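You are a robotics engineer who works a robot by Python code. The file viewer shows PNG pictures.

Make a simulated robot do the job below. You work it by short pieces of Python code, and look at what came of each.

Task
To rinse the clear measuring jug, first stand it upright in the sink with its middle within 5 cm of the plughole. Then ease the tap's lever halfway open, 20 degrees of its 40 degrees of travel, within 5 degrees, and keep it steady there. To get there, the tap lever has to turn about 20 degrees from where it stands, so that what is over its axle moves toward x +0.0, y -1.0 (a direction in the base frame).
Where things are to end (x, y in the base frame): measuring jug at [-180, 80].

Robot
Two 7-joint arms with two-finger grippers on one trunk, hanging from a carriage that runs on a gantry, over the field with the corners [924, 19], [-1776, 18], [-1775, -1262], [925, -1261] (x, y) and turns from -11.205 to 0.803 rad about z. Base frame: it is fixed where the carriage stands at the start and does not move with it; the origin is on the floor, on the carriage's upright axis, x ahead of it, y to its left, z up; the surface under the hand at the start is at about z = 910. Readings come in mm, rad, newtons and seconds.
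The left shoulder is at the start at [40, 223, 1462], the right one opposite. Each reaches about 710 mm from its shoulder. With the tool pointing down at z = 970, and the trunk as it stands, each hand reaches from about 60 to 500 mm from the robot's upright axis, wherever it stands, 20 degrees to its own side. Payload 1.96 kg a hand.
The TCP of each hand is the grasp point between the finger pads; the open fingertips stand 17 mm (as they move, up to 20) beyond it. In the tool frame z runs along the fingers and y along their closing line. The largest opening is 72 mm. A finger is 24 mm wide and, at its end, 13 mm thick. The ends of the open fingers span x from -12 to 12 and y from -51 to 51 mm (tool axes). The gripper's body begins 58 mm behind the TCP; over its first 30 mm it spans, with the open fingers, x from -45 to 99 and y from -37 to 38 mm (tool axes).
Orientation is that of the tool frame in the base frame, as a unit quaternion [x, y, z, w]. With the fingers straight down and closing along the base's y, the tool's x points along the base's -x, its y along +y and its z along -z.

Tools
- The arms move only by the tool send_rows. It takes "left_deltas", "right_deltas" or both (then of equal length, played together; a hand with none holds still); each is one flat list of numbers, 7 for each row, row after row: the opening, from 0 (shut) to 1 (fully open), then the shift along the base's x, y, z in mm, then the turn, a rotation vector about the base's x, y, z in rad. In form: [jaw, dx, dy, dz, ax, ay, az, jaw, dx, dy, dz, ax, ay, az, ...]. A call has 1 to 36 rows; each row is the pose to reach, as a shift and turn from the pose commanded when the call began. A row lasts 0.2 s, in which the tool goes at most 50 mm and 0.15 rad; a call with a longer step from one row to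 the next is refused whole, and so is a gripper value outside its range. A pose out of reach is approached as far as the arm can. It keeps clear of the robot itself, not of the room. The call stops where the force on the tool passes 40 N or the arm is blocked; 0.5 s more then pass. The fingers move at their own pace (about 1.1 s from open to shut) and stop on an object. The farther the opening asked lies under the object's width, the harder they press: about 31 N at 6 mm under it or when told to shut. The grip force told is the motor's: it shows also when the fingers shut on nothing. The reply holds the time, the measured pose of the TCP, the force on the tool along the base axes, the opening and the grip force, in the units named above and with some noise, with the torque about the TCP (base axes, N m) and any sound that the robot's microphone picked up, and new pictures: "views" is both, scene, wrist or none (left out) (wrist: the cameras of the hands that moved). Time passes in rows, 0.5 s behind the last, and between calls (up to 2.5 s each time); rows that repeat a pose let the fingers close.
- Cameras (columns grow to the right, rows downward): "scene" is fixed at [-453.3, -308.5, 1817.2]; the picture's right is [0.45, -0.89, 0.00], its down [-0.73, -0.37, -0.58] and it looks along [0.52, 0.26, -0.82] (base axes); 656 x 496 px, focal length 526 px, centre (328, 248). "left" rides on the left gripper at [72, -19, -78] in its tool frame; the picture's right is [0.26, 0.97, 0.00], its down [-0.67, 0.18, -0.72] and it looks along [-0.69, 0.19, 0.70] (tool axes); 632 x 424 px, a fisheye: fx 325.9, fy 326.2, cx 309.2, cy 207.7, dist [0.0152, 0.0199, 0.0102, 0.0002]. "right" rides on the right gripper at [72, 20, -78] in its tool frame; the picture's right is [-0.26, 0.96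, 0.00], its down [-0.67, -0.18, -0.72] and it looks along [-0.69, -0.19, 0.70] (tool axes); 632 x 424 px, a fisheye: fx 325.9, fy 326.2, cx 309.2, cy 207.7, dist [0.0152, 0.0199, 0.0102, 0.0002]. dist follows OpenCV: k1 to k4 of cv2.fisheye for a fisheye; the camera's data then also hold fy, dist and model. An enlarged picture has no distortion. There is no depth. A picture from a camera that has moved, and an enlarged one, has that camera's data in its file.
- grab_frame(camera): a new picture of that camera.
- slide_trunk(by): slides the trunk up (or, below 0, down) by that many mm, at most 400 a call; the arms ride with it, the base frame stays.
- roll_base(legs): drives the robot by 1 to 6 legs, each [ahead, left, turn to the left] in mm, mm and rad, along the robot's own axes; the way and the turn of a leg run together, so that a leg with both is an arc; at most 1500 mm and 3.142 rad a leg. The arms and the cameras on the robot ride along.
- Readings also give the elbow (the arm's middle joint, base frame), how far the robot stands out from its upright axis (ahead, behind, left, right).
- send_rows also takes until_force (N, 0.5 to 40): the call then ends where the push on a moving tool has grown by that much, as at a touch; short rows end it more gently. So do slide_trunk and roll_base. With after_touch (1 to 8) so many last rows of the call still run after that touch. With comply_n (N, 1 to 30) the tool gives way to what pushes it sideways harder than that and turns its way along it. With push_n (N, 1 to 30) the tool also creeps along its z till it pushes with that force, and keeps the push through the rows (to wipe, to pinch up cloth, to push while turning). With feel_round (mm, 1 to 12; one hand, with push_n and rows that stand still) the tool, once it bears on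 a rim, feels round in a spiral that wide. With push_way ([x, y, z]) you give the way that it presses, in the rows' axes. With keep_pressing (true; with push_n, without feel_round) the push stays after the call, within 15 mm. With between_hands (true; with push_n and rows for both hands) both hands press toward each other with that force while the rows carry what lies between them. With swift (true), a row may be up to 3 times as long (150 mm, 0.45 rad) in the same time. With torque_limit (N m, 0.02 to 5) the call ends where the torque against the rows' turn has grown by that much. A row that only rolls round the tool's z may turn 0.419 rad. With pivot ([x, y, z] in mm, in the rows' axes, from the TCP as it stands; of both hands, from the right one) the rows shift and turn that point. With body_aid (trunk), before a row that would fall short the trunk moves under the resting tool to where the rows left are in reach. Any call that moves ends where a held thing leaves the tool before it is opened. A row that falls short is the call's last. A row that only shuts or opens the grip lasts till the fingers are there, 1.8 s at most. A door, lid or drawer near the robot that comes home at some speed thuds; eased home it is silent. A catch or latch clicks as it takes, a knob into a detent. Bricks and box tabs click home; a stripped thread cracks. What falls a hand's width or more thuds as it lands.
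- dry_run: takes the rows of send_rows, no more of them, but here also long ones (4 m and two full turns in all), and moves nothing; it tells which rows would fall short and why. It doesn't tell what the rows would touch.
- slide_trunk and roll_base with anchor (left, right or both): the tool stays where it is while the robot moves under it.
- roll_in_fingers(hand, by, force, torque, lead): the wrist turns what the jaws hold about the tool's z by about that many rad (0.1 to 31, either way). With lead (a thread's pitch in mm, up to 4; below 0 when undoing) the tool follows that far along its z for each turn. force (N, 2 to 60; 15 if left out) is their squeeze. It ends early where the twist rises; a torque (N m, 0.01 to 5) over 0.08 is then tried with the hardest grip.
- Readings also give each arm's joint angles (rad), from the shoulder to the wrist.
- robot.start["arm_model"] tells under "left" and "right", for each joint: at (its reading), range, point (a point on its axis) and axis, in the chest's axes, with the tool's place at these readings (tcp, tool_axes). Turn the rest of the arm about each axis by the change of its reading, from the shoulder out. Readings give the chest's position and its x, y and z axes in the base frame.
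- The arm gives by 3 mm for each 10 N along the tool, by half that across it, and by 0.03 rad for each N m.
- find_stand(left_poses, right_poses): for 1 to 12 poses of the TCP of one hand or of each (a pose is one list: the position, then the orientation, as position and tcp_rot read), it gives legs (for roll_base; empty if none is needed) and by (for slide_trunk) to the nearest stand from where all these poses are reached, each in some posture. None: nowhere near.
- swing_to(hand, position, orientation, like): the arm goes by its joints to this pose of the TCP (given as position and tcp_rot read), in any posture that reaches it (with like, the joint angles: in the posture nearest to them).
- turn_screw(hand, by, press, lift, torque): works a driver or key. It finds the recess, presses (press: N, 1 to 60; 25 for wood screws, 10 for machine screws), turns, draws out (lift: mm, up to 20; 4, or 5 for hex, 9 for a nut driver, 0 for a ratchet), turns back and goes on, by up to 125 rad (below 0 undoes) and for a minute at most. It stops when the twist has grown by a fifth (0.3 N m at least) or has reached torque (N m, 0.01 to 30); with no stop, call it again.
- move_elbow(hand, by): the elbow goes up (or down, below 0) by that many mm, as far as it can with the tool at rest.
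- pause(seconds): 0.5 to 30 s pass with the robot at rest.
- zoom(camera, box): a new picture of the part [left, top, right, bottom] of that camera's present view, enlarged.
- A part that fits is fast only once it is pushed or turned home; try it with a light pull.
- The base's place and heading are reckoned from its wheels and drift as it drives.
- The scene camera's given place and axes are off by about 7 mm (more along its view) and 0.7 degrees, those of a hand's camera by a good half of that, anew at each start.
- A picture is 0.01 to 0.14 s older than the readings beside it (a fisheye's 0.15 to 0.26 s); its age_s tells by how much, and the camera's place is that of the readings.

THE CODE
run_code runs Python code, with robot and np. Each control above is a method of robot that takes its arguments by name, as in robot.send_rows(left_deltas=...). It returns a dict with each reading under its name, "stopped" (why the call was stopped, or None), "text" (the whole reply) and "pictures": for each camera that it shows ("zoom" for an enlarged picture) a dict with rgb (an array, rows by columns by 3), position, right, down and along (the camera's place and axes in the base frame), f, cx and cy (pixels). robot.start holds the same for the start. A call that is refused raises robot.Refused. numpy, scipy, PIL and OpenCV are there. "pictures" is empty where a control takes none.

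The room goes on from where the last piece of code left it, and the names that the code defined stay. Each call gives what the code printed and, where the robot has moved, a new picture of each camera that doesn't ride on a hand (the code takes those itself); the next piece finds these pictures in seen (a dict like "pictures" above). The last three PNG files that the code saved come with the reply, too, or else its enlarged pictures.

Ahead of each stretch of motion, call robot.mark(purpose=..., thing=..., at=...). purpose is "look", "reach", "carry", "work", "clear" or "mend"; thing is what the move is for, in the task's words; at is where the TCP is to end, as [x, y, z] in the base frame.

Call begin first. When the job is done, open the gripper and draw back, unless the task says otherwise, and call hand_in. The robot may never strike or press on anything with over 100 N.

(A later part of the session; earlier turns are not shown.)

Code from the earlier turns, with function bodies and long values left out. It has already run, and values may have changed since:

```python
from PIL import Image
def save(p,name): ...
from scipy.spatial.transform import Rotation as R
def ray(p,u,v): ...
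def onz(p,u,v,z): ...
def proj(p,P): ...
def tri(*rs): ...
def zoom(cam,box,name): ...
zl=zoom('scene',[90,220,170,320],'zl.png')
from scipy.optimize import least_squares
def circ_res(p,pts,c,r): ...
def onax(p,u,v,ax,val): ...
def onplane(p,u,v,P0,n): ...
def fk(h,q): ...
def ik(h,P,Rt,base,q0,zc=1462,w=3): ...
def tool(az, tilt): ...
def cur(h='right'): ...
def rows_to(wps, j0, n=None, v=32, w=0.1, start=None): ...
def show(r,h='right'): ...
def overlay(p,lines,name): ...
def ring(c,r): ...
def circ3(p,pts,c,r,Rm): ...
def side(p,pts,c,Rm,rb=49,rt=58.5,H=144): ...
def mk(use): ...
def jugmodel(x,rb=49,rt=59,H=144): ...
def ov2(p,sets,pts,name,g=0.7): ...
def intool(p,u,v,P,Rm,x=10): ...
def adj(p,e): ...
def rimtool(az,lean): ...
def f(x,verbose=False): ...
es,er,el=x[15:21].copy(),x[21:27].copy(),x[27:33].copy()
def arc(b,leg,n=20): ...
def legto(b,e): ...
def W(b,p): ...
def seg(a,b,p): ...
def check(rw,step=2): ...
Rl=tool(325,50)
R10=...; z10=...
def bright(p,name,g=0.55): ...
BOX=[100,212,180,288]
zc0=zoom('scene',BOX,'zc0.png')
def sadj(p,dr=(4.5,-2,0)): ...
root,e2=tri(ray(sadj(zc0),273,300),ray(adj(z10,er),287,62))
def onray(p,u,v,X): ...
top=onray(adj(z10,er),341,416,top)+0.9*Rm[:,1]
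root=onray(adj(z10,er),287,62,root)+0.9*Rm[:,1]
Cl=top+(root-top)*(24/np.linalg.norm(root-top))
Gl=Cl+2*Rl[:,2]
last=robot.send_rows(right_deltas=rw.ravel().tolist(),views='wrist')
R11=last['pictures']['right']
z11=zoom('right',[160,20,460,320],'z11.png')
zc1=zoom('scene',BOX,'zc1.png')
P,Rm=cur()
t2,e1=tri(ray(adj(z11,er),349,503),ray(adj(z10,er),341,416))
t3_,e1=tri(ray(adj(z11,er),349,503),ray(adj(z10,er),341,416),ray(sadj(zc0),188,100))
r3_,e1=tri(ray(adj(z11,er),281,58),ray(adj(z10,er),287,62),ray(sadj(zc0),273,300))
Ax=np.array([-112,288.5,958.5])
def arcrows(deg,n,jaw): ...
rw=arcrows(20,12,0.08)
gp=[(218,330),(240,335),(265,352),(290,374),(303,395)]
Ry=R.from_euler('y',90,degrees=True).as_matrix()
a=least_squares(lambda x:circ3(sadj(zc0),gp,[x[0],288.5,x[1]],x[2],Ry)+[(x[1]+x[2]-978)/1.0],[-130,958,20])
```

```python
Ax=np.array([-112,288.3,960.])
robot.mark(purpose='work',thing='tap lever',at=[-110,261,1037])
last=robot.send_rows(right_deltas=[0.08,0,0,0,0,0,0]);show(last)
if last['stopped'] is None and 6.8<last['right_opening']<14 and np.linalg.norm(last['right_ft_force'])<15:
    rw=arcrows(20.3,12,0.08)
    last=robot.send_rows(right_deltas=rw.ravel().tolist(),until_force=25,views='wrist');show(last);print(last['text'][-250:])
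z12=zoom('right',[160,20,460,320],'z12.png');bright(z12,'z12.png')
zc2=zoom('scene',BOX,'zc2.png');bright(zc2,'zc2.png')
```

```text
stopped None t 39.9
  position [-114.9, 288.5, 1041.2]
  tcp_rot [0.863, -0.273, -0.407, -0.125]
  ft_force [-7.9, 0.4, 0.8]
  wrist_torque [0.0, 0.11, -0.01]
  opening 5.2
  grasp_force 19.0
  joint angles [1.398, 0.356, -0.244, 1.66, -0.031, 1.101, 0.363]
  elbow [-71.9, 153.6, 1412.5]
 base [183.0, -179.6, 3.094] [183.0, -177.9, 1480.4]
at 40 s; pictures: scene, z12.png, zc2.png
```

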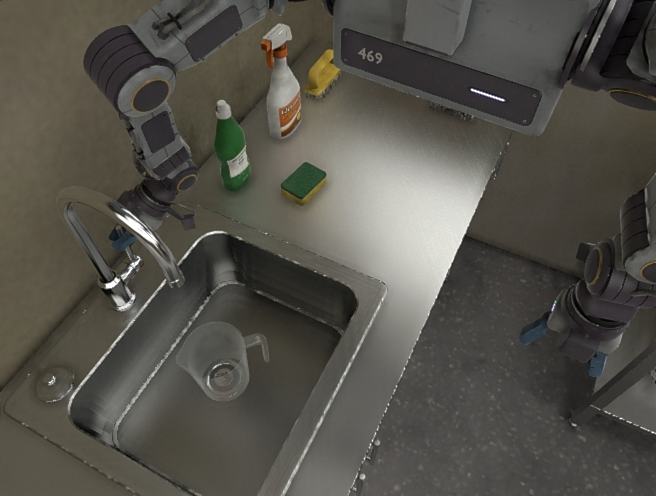

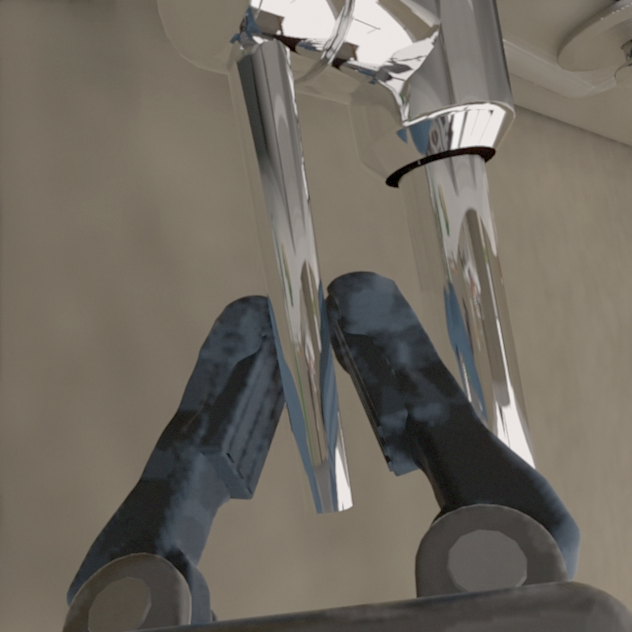

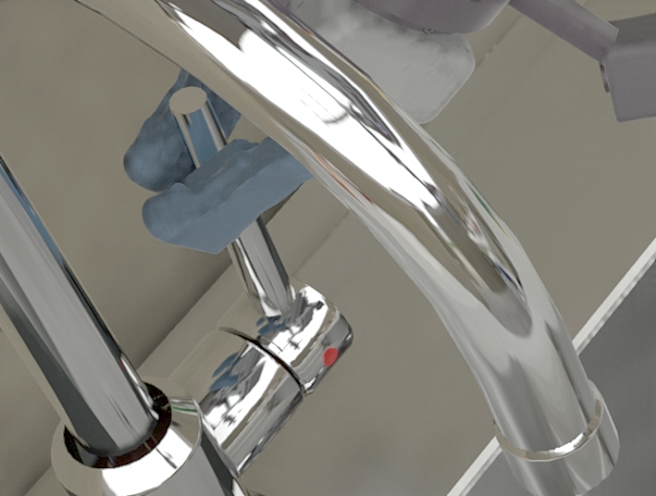

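```python
robot.mark(purpose='work',thing='tap lever',at=[-112,261,1037])
rw=arcrows(20.3,12,0.08)
last=robot.send_rows(right_deltas=rw.ravel().tolist(),until_force=25,views='wrist');show(last);print(last['text'][-250:])
z13=zoom('right',[160,20,460,320],'z13.png');bright(z13,'z13.png')
zc3=zoom('scene',BOX,'zc3.png')
T0=onray(sadj(zc0),188,100,t3_);Rt0=onray(sadj(zc0),273,300,r3_);Axs=np.array([0,(T0[1]+Rt0[1])/2,Rt0[2]-17.5])
def lev(d): 
    r_=R.from_euler('x',d,degrees=True);return [Axs+r_.apply(Rt0-Axs),Axs+r_.apply(T0-Axs)]
for d in(0,10,15,20,25,30):print(d,proj(sadj(zc3),lev(d)).round().tolist())
ov2(sadj(zc3),[[lev(15)],[lev(20)],[lev(25)]],[],'zc3.png',0.55)
```

```text
stopped None t 42.7
  position [-114.6, 265.5, 1039.3]
  tcp_rot [0.826, -0.198, -0.448, -0.279]
  ft_force [-6.5, 6.3, 6.4]
  wrist_torque [0.1, 0.08, 0.01]
  opening 4.7
  grasp_force 18.6
  joint angles [1.192, 0.62, 0.442, 1.553, 0.602, 1.382, 0.096]
  elbow [-31.0, 198.9, 1377.9]
 base [183.1, -179.7, 3.094] [183.9, -177.7, 1479.9]
l left (down, up): [-803.0, 37.0]
robot x, y, heading: [183.1, -179.7, 3.094]
stands out: [349.0, 94.0, 334.0, 451.0]
chest position: [183.9, -177.7, 1479.9]
chest axes: [[-0.9986, 0.0529, 0.0012], [-0.0529, -0.9986, -0.0011], [0.0011, -0.0012, 1.0]]
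0 [[273.0, 300.0], [188.0, 100.0]]
10 [[282.0, 304.0], [243.0, 128.0]]
15 [[286.0, 307.0], [272.0, 144.0]]
20 [[290.0, 309.0], [301.0, 162.0]]
25 [[295.0, 312.0], [330.0, 181.0]]
30 [[299.0, 315.0], [359.0, 201.0]]
at 43 s; pictures: scene, z13.png, zc3.png
```

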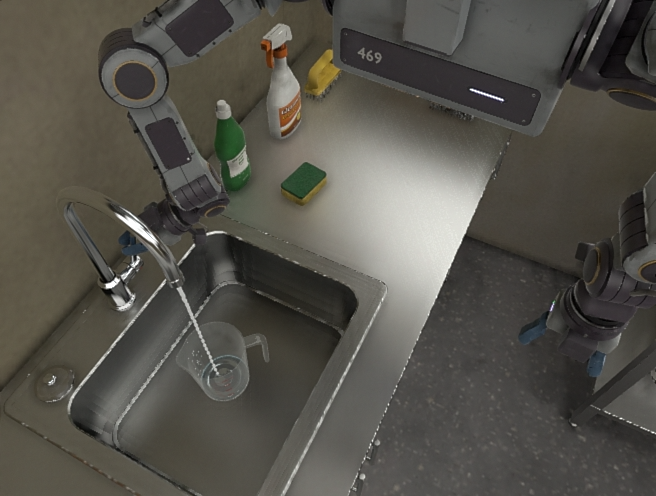

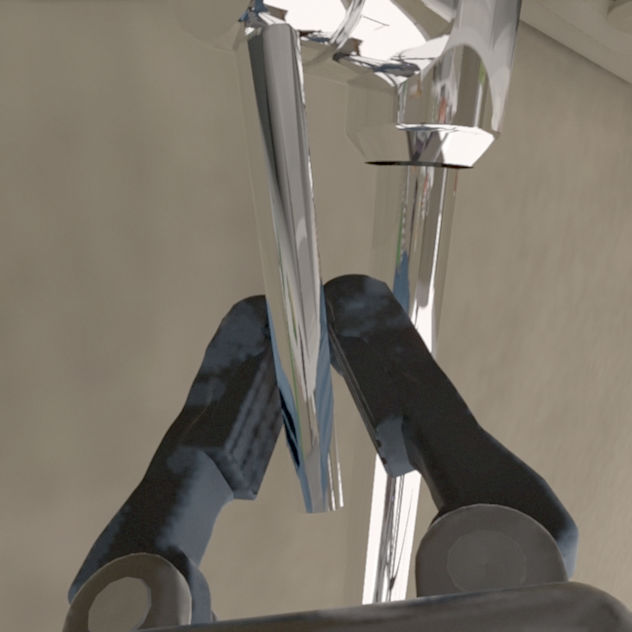

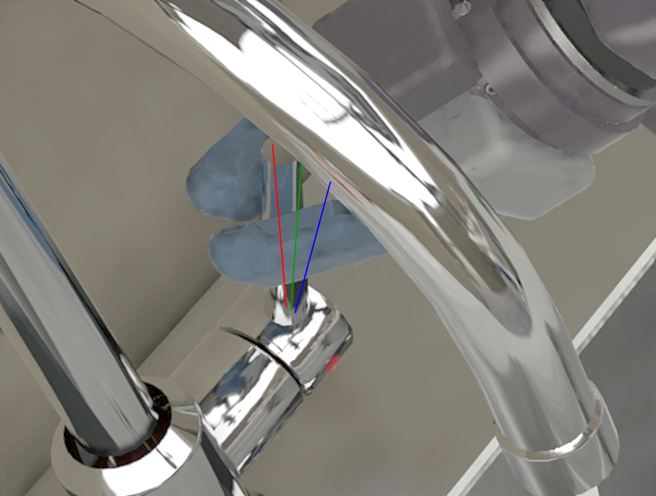

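```python
robot.mark(purpose='work',thing='tap lever',at=[-114,261,1038])
rw=arcrows(3.7,4,0.08)
last=robot.send_rows(right_deltas=rw.ravel().tolist(),until_force=20);show(last)
z14=zoom('right',[160,20,460,320],'z14.png');bright(z14,'z14.png')
zc4=zoom('scene',[112,222,162,268],'zc4.png')
for d in(15,18,20,22,25):print(d,proj(sadj(zc4),lev(d)).round().tolist())
ov2(sadj(zc4),[[lev(15)],[lev(20)],[lev(25)]],[],'zc4.png',0.55)
```

```text
stopped None t 44.4
  position [-115.5, 260.6, 1036.3]
  tcp_rot [0.816, -0.183, -0.455, -0.306]
  ft_force [-8.7, 5.9, 1.3]
  wrist_torque [0.04, 0.04, 0.03]
  opening 4.7
  grasp_force 19.3
  joint angles [1.115, 0.641, 0.565, 1.508, 0.66, 1.45, 0.033]
  elbow [-20.2, 199.8, 1359.2]
 base [183.0, -179.7, 3.094] [183.7, -177.8, 1479.8]
15 [[291.0, 399.0], [268.0, 130.0]]
18 [[295.0, 402.0], [297.0, 148.0]]
20 [[298.0, 404.0], [316.0, 160.0]]
22 [[301.0, 405.0], [335.0, 172.0]]
25 [[305.0, 408.0], [364.0, 192.0]]
at 45 s; pictures: scene, z14.png, zc4.png
```

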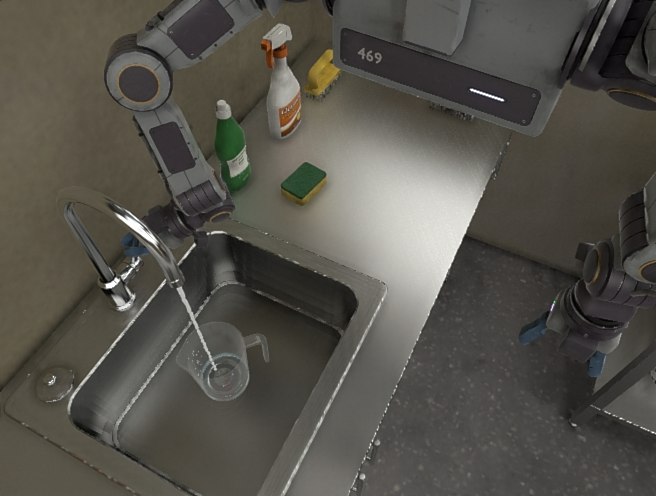

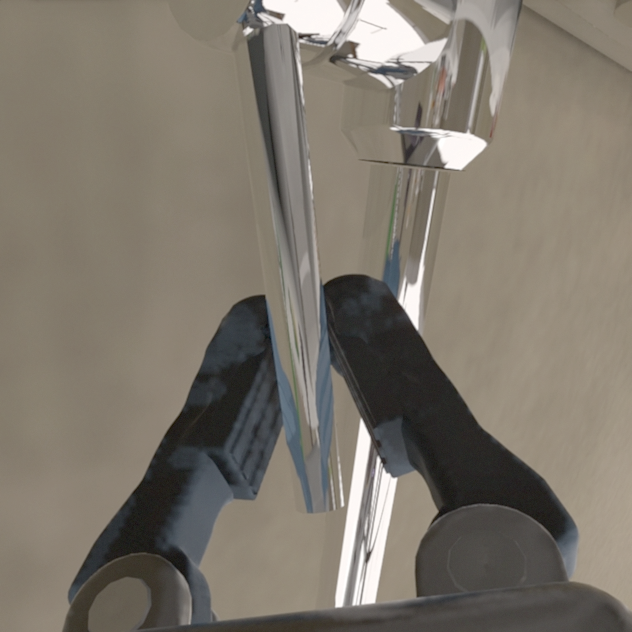

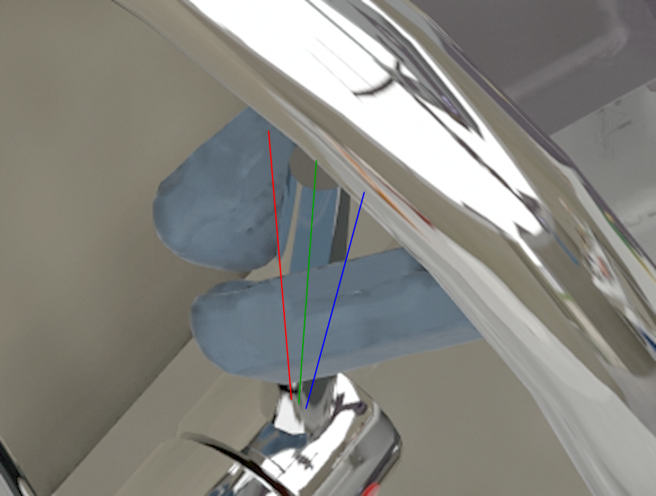

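```python
P,Rm=cur();E=P-115*Rm[:,2]+[0,0,25]
rwB=rows_to([(P-50*Rm[:,2],Rm,0.65),(E,Rm,1.0)],0.5,n=8)
rw=np.vstack([[0.5,0,0,0,0,0,0],rwB])
dr=robot.dry_run(right_deltas=rw.ravel().tolist())['text'];print(dr,E);check(rwB,4)
if dr.startswith('every row'):
    robot.mark(purpose='clear',thing='tap lever',at=E.tolist())
    last=robot.send_rows(right_deltas=rw.ravel().tolist(),views='wrist');show(last)
    R15=last['pictures']['right']
    z15=zoom('right',[200,0,420,220],'z15.png')
    def levh(d):
        r_=R.from_euler('x',d,degrees=True);return [Ax+r_.apply(r3_-Ax),Ax+r_.apply(t3_-Ax)]
    ov2(adj(z15,er),[[levh(15)],[levh(20)],[levh(25)]],[],'z15.png',0.55)
    zc5=zoom('scene',[112,222,162,268],'zc5.png')
    ov2(sadj(zc5),[[lev(15)],[lev(20)],[lev(25)]],[],'zc5.png',0.55)
    zs15=zoom('scene',[150,290,300,430],'zs15.png')
```

```text
every row is in reach [ -42.986  184.019 1107.148]
[ -76.  219. 1064.] err 0.0 fore 193 hand 121 elbow [  11.  230. 1361.] [ 1.02  0.81  0.81  1.78  0.69  1.72 -0.12]
[ -43.  184. 1107.] err 0.0 fore 226 hand 157 elbow [  40.  252. 1366.] [ 0.93  0.95  0.95  2.07  0.61  1.96 -0.33]
stopped None t 51.8
  position [-38.2, 179.0, 1106.8]
  tcp_rot [0.819, -0.183, -0.45, -0.305]
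  ft_force [0.3, 0.3, 0.6]
  wrist_torque [0.01, 0.03, 0.0]
  opening 71.7
  grasp_force 0.0
  joint angles [0.892, 0.958, 0.995, 2.075, 0.628, 1.965, -0.335]
  elbow [43.6, 252.9, 1365.0]
 base [183.1, -179.7, 3.094] [182.9, -177.8, 1479.9]
at 53 s; pictures: scene, z15.png, zc5.png, zs15.png
```

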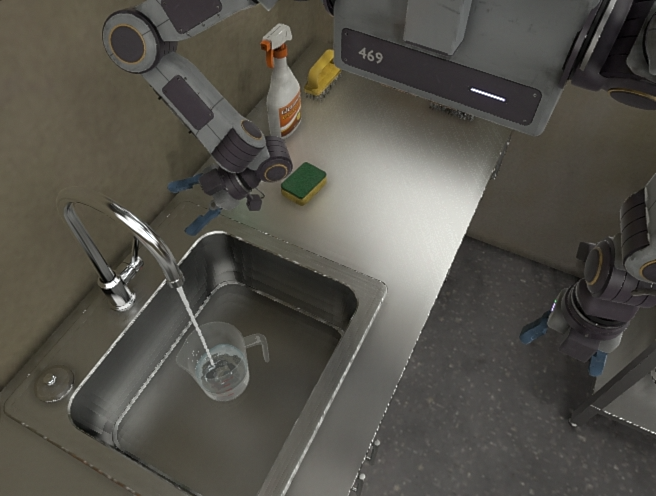

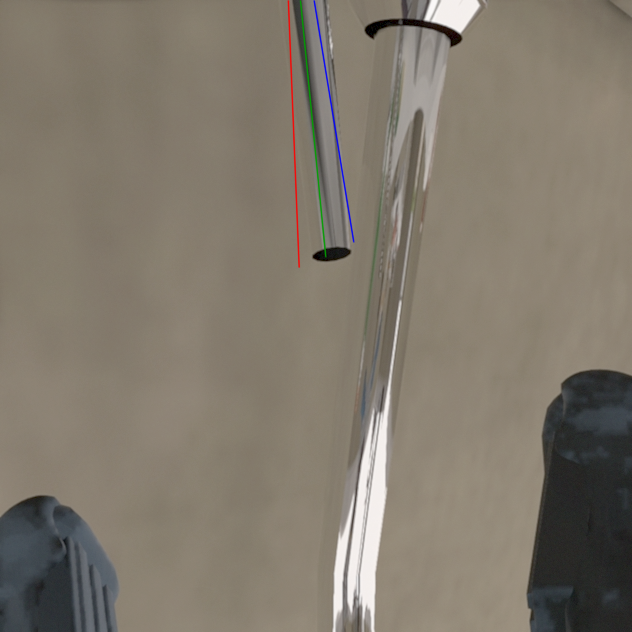

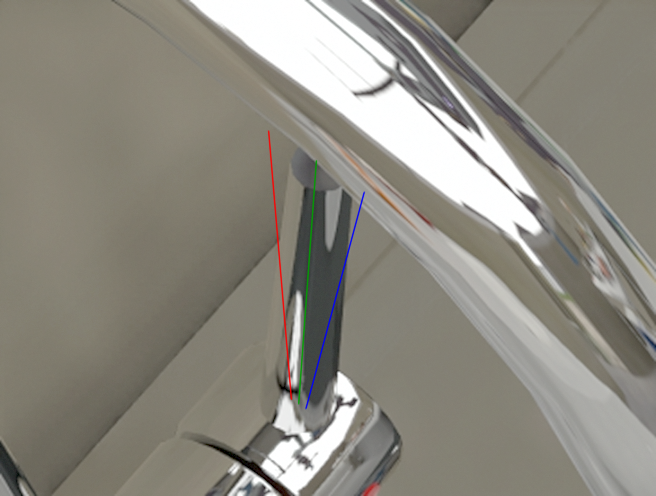

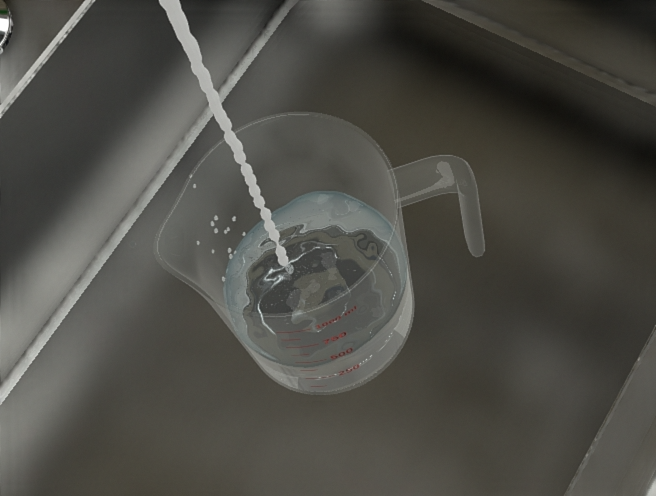

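Request:
hand_in()

```text
Handed in.
```

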